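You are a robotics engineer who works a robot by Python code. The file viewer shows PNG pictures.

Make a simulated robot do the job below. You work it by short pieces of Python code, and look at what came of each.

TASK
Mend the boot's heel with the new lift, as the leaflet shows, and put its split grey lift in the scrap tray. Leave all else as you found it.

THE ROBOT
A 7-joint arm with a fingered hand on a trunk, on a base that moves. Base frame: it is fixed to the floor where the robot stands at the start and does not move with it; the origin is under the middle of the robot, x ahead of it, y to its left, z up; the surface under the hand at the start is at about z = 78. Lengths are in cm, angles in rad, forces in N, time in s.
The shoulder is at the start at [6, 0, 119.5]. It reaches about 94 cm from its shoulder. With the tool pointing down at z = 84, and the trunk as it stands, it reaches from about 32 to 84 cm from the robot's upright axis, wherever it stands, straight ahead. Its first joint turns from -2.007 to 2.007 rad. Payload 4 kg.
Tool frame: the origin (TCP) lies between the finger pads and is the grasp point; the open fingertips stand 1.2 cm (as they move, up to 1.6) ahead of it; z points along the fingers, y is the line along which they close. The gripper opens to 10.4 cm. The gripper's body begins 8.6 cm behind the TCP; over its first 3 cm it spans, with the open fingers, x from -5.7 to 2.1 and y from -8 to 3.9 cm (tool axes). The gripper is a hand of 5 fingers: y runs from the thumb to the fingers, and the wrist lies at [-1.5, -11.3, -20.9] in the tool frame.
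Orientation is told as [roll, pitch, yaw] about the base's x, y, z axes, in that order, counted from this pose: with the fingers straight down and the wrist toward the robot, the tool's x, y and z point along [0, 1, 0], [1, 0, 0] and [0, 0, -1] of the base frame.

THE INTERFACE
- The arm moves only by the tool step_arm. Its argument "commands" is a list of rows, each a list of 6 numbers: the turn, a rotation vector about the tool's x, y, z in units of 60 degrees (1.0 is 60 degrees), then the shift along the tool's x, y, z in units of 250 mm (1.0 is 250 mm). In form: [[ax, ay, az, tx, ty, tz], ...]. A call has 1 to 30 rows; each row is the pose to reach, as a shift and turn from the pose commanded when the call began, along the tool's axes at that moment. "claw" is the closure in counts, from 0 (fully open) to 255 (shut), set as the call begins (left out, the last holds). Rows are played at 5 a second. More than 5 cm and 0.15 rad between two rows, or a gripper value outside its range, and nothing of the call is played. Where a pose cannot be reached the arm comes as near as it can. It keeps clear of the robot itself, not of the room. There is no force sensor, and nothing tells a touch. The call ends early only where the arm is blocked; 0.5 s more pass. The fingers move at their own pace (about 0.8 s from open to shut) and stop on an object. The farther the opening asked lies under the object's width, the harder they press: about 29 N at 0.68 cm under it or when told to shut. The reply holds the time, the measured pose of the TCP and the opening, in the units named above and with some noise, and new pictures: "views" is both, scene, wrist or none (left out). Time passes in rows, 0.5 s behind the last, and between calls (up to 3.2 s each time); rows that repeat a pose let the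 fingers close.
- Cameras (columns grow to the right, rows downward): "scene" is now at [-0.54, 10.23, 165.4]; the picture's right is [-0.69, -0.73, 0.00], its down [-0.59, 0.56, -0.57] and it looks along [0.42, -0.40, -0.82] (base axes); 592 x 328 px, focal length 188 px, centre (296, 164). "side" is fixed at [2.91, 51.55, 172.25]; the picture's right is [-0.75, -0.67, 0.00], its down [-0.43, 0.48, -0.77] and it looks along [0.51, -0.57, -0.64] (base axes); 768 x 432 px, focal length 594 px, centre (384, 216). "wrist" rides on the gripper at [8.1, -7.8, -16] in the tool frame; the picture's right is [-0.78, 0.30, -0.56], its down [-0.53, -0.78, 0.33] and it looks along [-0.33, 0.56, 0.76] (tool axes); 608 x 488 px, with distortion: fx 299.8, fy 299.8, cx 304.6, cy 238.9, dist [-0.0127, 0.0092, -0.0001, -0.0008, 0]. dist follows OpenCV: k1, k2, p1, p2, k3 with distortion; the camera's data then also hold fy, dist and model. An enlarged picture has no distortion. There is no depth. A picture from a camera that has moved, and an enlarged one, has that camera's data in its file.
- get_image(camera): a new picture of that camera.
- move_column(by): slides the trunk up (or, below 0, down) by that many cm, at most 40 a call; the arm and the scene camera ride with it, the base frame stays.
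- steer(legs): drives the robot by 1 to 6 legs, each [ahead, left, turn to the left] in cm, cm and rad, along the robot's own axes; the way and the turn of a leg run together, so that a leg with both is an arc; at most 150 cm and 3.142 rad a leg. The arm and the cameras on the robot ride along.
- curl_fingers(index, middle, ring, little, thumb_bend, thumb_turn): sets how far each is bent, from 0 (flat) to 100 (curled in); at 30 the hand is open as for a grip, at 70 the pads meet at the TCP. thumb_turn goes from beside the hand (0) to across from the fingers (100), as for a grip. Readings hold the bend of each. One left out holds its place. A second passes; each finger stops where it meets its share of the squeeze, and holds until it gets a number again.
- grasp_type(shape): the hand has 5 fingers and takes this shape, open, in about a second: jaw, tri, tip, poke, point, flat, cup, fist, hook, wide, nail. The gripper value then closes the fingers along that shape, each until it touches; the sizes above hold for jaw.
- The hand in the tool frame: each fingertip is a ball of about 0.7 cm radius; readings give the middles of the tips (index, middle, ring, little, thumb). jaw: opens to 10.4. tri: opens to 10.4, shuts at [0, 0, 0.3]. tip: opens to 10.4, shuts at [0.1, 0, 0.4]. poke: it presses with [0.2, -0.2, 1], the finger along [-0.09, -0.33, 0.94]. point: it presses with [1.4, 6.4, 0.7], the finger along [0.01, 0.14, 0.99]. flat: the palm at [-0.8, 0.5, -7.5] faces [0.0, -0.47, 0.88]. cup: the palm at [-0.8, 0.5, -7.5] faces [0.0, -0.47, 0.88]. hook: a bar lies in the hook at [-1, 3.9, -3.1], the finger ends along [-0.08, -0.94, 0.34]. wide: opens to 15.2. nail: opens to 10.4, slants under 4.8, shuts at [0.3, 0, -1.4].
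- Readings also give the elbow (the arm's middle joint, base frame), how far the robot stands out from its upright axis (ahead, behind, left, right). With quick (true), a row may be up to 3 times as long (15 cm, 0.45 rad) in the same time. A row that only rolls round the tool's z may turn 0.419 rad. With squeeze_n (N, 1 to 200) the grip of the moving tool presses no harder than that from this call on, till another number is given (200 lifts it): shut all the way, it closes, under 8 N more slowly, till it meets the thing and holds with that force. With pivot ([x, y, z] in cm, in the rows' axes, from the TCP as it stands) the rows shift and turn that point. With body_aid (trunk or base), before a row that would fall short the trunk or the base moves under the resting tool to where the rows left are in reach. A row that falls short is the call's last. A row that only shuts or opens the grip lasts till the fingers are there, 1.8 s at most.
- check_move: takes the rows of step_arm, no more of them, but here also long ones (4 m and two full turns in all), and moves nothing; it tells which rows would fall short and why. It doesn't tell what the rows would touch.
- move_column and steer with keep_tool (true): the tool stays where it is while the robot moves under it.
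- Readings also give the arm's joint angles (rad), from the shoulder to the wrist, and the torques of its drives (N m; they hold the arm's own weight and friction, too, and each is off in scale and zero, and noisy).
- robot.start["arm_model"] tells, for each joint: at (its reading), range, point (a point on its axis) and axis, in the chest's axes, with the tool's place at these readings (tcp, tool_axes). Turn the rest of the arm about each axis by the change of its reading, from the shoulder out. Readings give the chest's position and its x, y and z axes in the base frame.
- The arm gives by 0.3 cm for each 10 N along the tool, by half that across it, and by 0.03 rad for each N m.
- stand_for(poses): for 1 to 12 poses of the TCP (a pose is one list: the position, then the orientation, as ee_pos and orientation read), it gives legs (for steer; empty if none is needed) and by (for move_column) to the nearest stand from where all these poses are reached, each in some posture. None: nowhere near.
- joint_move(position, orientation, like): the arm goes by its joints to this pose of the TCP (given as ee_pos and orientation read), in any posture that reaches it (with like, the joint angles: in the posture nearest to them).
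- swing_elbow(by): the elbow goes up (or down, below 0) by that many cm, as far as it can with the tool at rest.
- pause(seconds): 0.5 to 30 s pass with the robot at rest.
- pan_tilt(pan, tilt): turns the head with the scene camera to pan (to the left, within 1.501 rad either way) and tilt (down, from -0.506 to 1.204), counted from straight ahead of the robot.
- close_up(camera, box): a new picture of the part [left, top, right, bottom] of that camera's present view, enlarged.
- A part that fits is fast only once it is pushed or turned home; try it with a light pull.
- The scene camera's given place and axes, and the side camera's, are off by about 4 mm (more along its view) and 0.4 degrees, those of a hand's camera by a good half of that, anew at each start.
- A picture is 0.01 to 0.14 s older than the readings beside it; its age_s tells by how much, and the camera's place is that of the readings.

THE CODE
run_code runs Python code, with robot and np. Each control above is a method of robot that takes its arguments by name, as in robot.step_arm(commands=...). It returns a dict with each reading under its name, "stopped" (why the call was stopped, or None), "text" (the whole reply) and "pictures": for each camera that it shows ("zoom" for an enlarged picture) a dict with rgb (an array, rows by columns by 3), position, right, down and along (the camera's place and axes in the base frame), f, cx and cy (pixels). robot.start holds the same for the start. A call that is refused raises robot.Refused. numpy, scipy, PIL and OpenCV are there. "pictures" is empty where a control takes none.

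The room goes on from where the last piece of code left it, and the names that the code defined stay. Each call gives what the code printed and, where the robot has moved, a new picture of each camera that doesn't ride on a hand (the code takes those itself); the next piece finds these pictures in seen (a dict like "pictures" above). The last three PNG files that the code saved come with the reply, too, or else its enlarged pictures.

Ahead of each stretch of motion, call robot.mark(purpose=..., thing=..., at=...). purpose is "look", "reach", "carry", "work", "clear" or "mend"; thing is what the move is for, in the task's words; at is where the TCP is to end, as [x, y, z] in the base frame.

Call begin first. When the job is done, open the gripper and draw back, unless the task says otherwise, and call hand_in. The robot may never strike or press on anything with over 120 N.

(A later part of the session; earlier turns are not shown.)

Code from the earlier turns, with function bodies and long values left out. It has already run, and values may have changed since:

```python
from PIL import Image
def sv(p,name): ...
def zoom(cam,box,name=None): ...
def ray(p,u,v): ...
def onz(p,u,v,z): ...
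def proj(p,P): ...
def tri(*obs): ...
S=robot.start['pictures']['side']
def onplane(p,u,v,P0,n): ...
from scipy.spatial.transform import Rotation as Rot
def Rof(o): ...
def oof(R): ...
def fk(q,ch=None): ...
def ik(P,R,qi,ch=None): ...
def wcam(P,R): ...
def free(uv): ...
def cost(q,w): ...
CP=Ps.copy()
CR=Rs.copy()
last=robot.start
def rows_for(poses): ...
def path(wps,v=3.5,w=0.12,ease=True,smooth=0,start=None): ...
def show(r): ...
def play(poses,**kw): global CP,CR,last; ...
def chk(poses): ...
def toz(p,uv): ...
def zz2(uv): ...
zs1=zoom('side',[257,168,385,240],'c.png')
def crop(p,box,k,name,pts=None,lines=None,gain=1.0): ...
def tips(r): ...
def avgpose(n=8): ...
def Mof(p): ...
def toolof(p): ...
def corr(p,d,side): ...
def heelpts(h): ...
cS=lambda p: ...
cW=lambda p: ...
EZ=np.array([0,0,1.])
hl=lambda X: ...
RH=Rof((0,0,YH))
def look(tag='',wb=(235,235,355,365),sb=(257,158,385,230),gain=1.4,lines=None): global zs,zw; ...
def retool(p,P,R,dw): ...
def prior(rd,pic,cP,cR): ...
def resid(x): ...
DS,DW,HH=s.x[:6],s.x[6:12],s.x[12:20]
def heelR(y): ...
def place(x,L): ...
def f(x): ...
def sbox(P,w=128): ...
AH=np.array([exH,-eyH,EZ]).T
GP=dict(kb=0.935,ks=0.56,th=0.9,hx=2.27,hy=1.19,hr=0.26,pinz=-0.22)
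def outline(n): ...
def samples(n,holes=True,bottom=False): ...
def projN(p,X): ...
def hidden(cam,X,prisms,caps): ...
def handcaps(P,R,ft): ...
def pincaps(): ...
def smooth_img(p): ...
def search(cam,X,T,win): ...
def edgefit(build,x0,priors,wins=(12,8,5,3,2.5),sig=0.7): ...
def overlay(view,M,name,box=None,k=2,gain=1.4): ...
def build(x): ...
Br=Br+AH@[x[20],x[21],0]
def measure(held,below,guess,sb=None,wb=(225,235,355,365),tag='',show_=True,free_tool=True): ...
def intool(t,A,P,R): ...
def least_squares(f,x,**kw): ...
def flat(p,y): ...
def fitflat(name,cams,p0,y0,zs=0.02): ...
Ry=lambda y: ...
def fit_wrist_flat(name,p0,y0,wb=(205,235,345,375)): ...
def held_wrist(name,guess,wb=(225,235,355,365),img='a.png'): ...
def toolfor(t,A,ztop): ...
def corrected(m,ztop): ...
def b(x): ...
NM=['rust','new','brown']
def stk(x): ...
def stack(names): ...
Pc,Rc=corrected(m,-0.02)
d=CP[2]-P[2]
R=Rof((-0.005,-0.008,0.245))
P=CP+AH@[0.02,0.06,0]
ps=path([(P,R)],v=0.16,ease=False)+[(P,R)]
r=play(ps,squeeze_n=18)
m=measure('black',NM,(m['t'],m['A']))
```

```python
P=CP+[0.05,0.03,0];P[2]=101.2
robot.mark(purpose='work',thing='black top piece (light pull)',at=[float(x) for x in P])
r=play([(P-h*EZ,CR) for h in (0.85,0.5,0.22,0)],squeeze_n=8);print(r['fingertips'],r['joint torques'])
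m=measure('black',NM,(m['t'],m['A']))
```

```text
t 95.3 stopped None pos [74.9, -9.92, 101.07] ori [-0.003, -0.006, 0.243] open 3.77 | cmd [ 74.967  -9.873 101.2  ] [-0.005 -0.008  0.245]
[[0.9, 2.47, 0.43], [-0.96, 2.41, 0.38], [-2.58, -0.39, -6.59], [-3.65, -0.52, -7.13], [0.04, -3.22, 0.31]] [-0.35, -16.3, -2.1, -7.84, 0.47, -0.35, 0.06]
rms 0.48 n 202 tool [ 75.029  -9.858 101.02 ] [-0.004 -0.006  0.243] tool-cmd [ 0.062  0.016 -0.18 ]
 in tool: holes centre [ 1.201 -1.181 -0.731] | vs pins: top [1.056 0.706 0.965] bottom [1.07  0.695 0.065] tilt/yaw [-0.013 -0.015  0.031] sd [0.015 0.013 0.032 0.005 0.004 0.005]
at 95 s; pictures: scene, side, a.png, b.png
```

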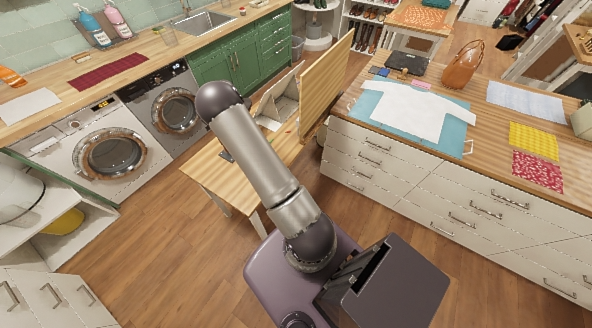

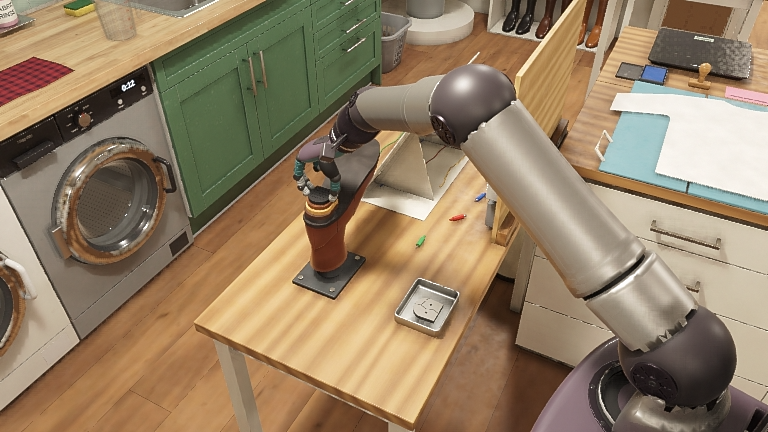

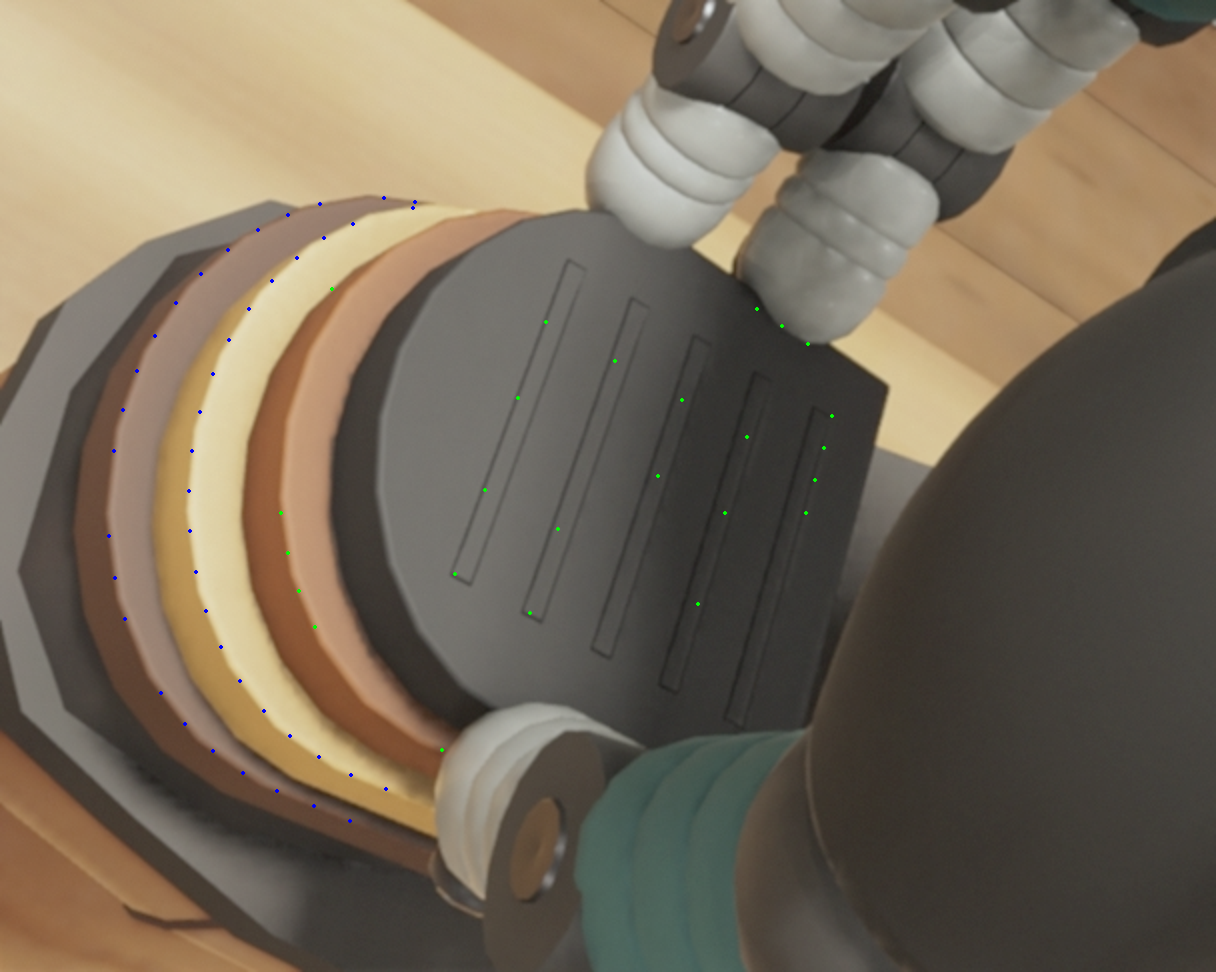

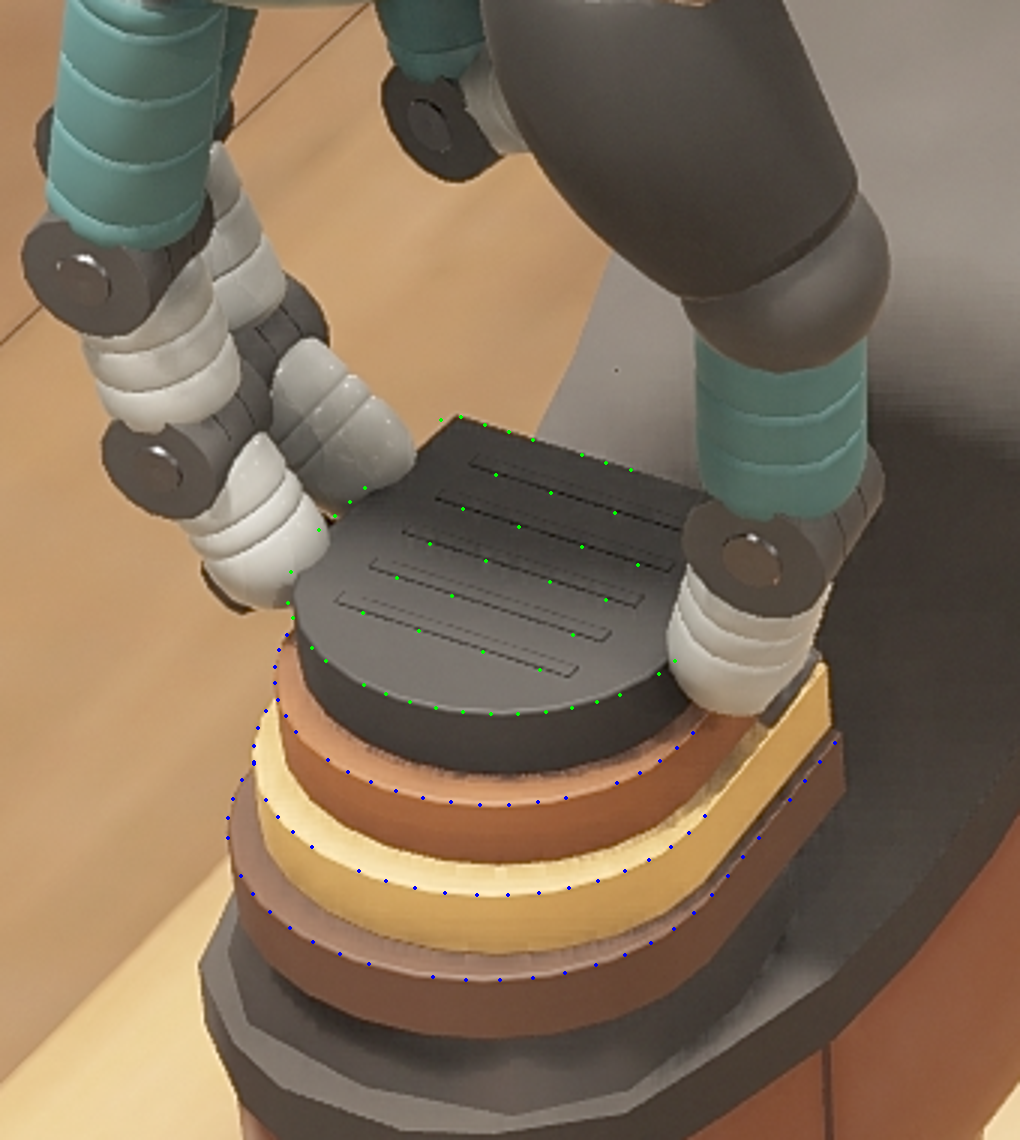

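```python
def refit_black(m,x0=np.zeros(6)):
    cw=retool(m['raw'],m['P'],m['R'],DW);caps=handcaps(m['P'],m['R'],last['fingertips'])
    def pose(x):
        A=AH@Rot.from_rotvec(x[3:]).as_matrix();c=np.array([GP['hx'],0,0]);return Br+AH@(c+x[:3])-A@c,A
    b=lambda x:[(c,[('black',pose(x),True,False)]+stack(NM),caps) for c in (cw,m['sd'])]
    x=edgefit(b,x0,lambda x:x/[.4,.4,.4,.06,.06,.06],wins=(8,6,4,2.5));print('black vs home',x,edgefit.rms,edgefit.n,'in tool',intool(pose(x)[0]+pose(x)[1]@[GP['hx'],0,0],pose(x)[1],m['P'],m['R'])[0])
    overlay(b(x)[0],edgefit.M[0],'a.png');return x
refit_black(m)
```

```text
black vs home [-0.028 -0.04  -0.041  0.001  0.     0.011] 0.33517941394409934 220 in tool [ 0.128 -0.431  0.284]
at 95 s; pictures: a.png
```

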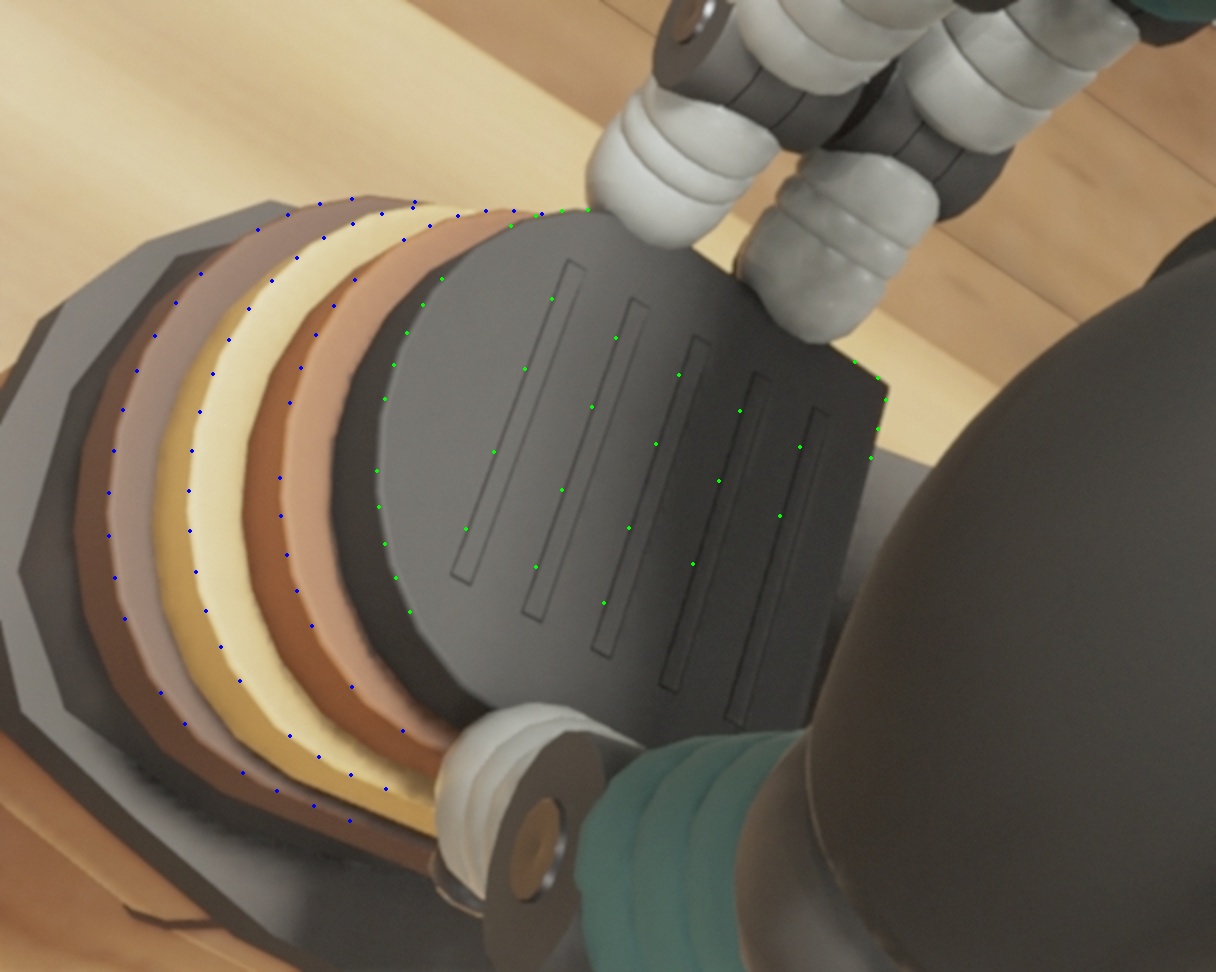

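```python
P=CP+0.14*EZ
robot.mark(purpose='work',thing='black top piece (light pull)',at=[float(x) for x in P])
r=play([(P,CR)]);print(r['fingertips'],r['joint torques'])
m=measure(None,NM,(np.zeros(3),np.eye(3)),show_=False);xk_=refit_black(m)
```

```text
t 96.1 stopped None pos [74.95, -9.82, 101.67] ori [-0.005, -0.009, 0.241] open 3.42 | cmd [ 74.967  -9.873 101.34 ] [-0.005 -0.008  0.245]
[[0.76, 1.84, 0.28], [-0.93, 2.11, 0.3], [-2.58, -0.39, -6.59], [-3.65, -0.52, -7.13], [0.14, -2.46, 0.21]] [-0.56, -12.9, -1.86, -6.11, 0.05, -0.19, 0.01]
rms 0.42 n 174 tool [ 75.059  -9.85  101.607] [-0.006 -0.009  0.241] tool-cmd [0.092 0.023 0.267]
black vs home [ 0.001 -0.019 -0.021  0.007 -0.003  0.012] 0.3682171433639177 218 in tool [ 0.16  -0.49   0.849]
at 96 s; pictures: scene, side, a.png
```

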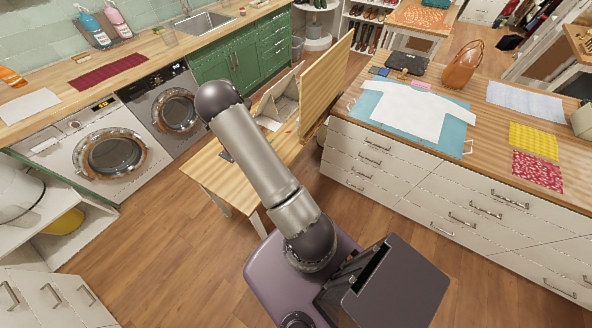

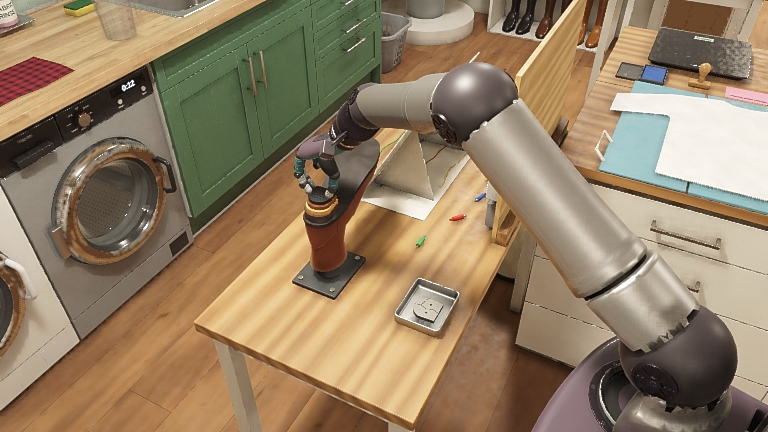

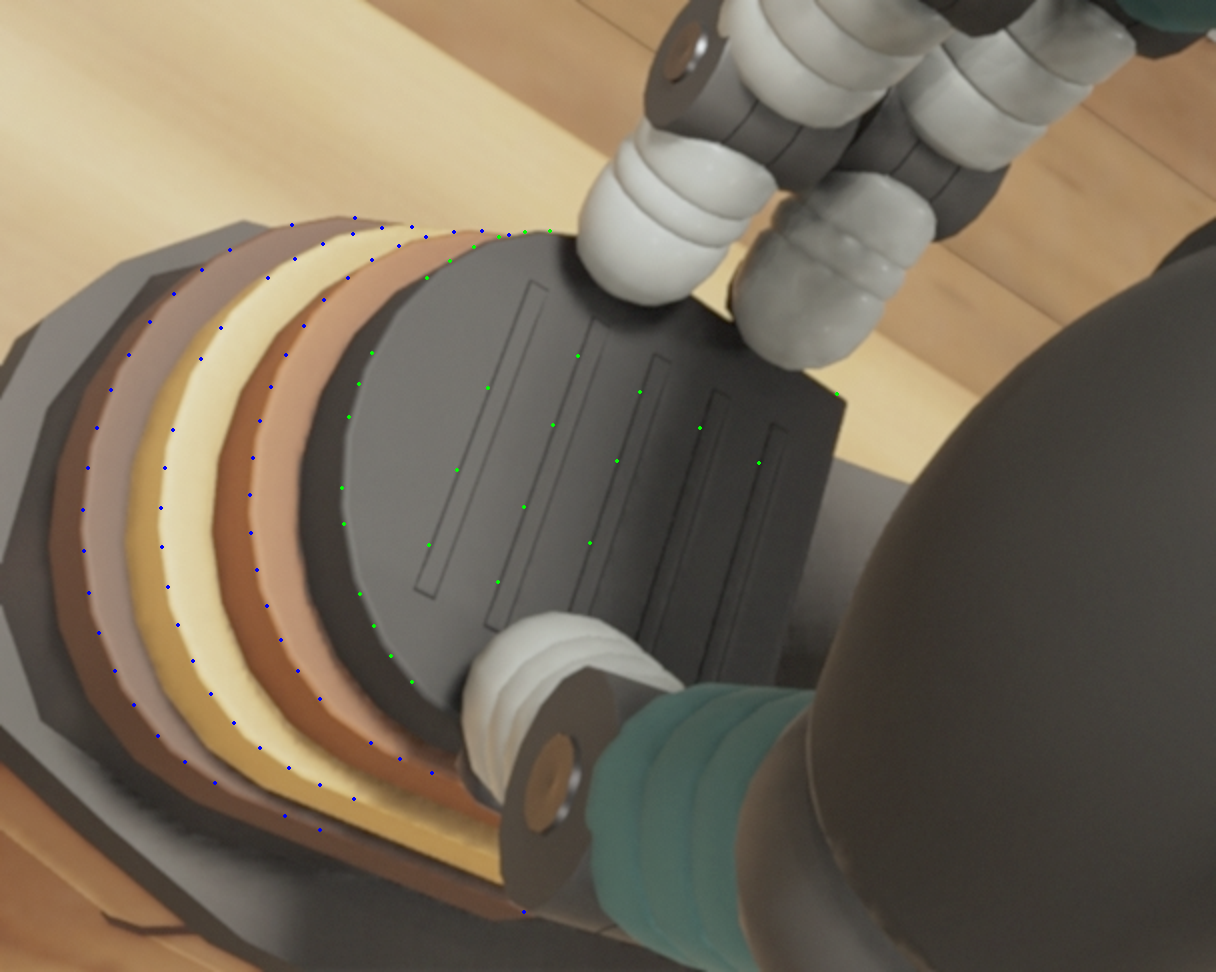

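```python
PE=np.array([62.,-11.,113.])
ps=[(CP+0.6*EZ,CR),(CP+1.8*EZ,CR)]
ps+=path([(CP+5.5*EZ,RH),(PE,RH)],v=3.2,smooth=1,start=ps[-1])
robot.mark(purpose='clear',thing='mended heel',at=[float(x) for x in PE])
r=play(ps,claw=0,views='wrist');sv(r['pictures']['wrist'],'c.png')
zf=zoom('side',[257,168,385,240])
im=np.hstack([np.asarray(zs1['rgb'])[70:350,250:530],np.asarray(zf['rgb'])[70:350,250:530]]);Image.fromarray(im).resize((1680,840),Image.BICUBIC).save('a.png')
sf=robot.get_image(camera='side')['pictures']['side']
Image.fromarray(np.vstack([np.asarray(S['rgb']),np.asarray(sf['rgb'])])).save('b.png')
czf=cS(zf);smooth_img(czf)
b=lambda x:[(czf,[('black',(Br+AH@np.r_[0,0,x[0]],Rot.from_euler('z',x[1]).as_matrix()@AH),True,False)],[])]
print(edgefit(b,np.zeros(2),lambda x:x/.2,wins=(6,4,2.5)),edgefit.rms)
```

```text
t 98.6 stopped None pos [62.02, -11.17, 112.98] ori [0.002, -0.004, 0.251] open 9.85 | cmd [ 62. -11. 113.] [0.   0.   0.25]
[-0.006 -0.004] 0.4274971411513619
at 99 s; pictures: scene, side, c.png, a.png, b.png
```

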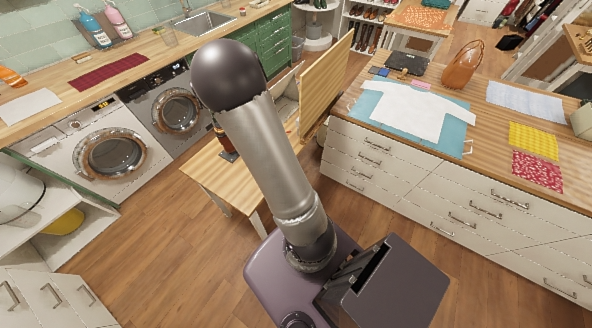

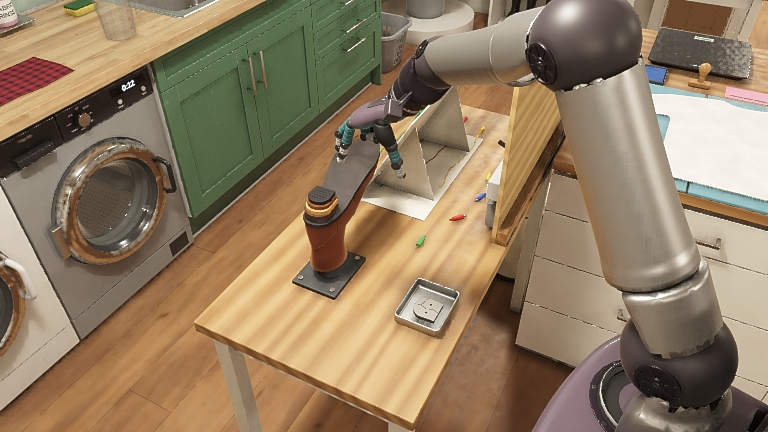

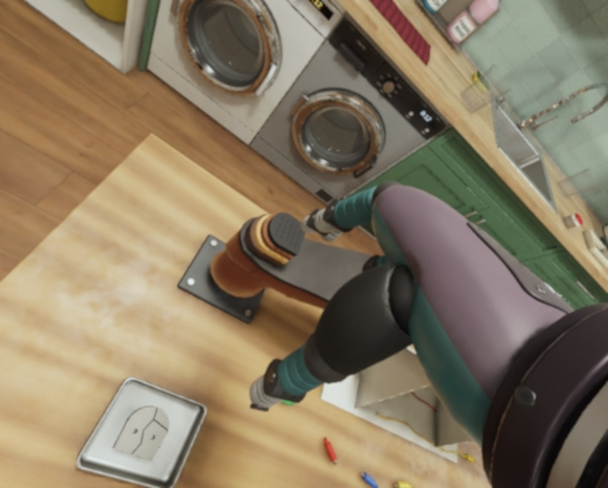

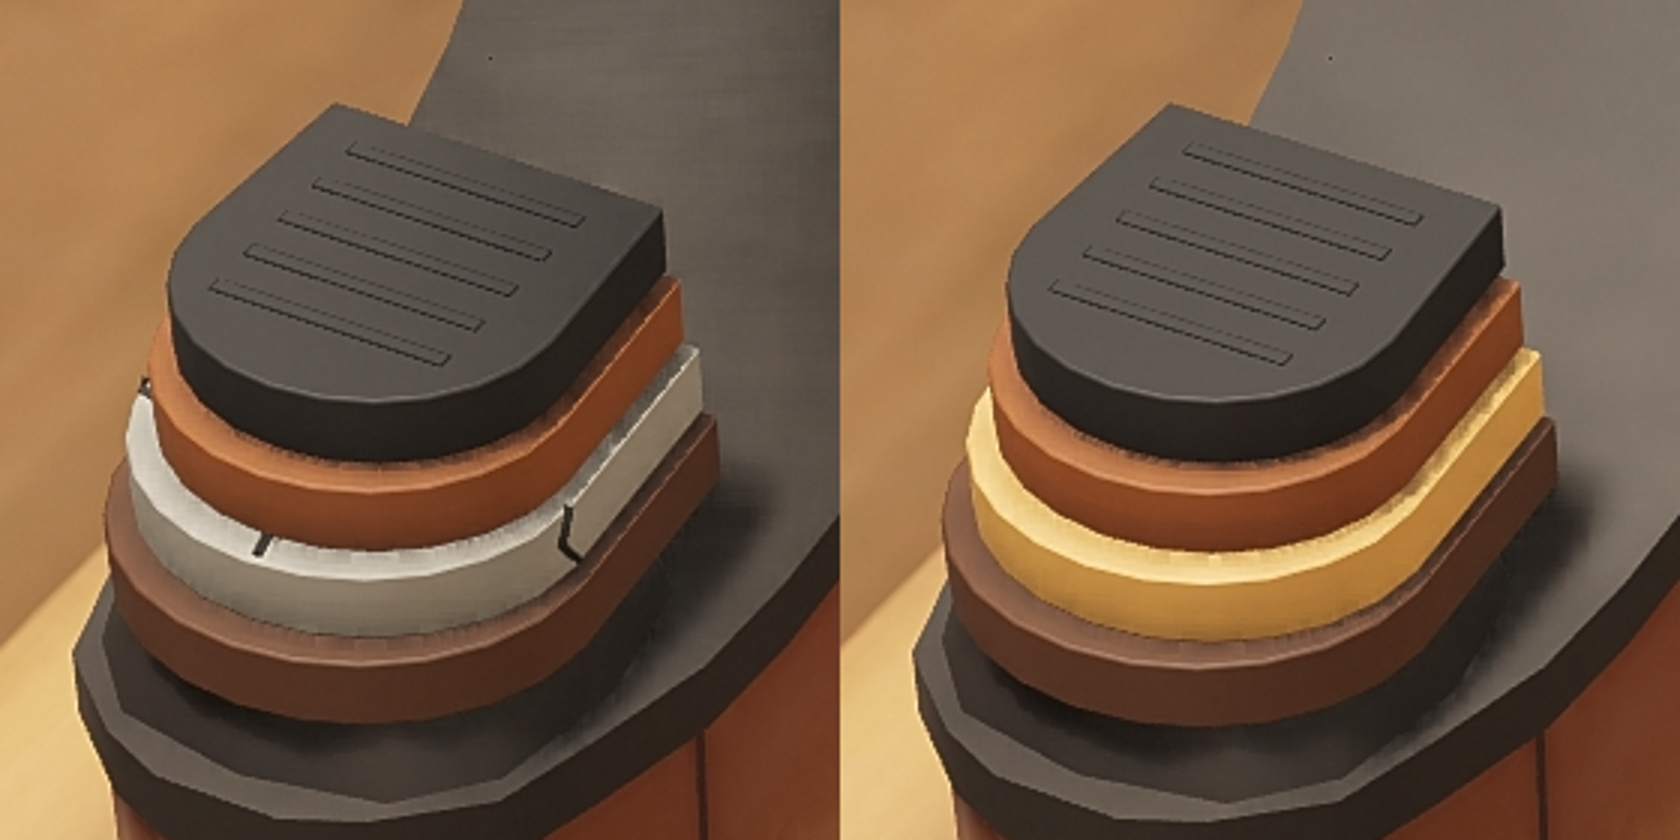

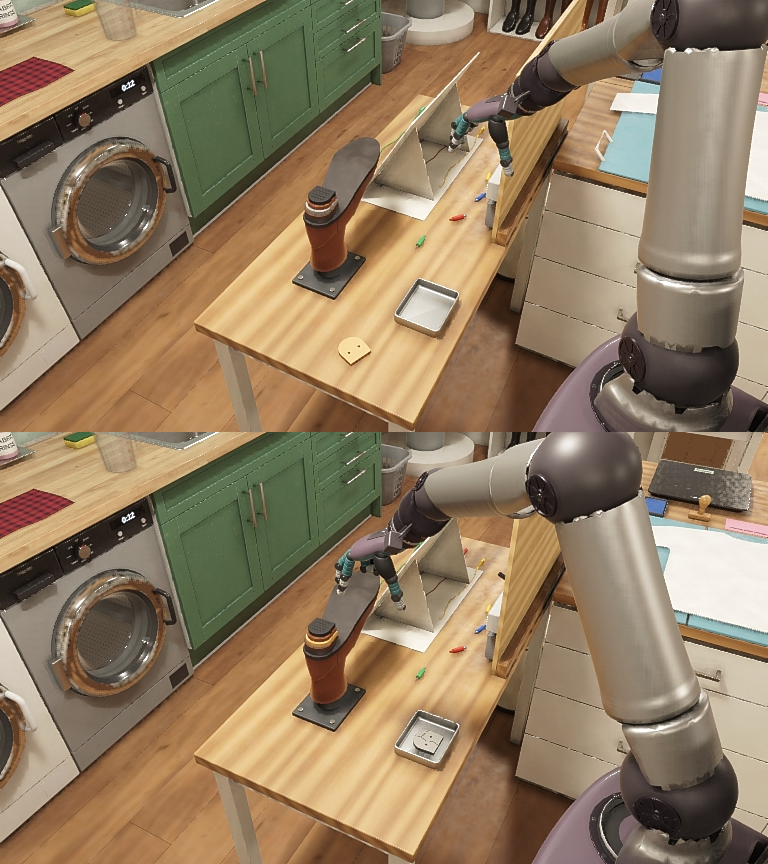

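Request:
hand_in()

```text
Handed in.
```

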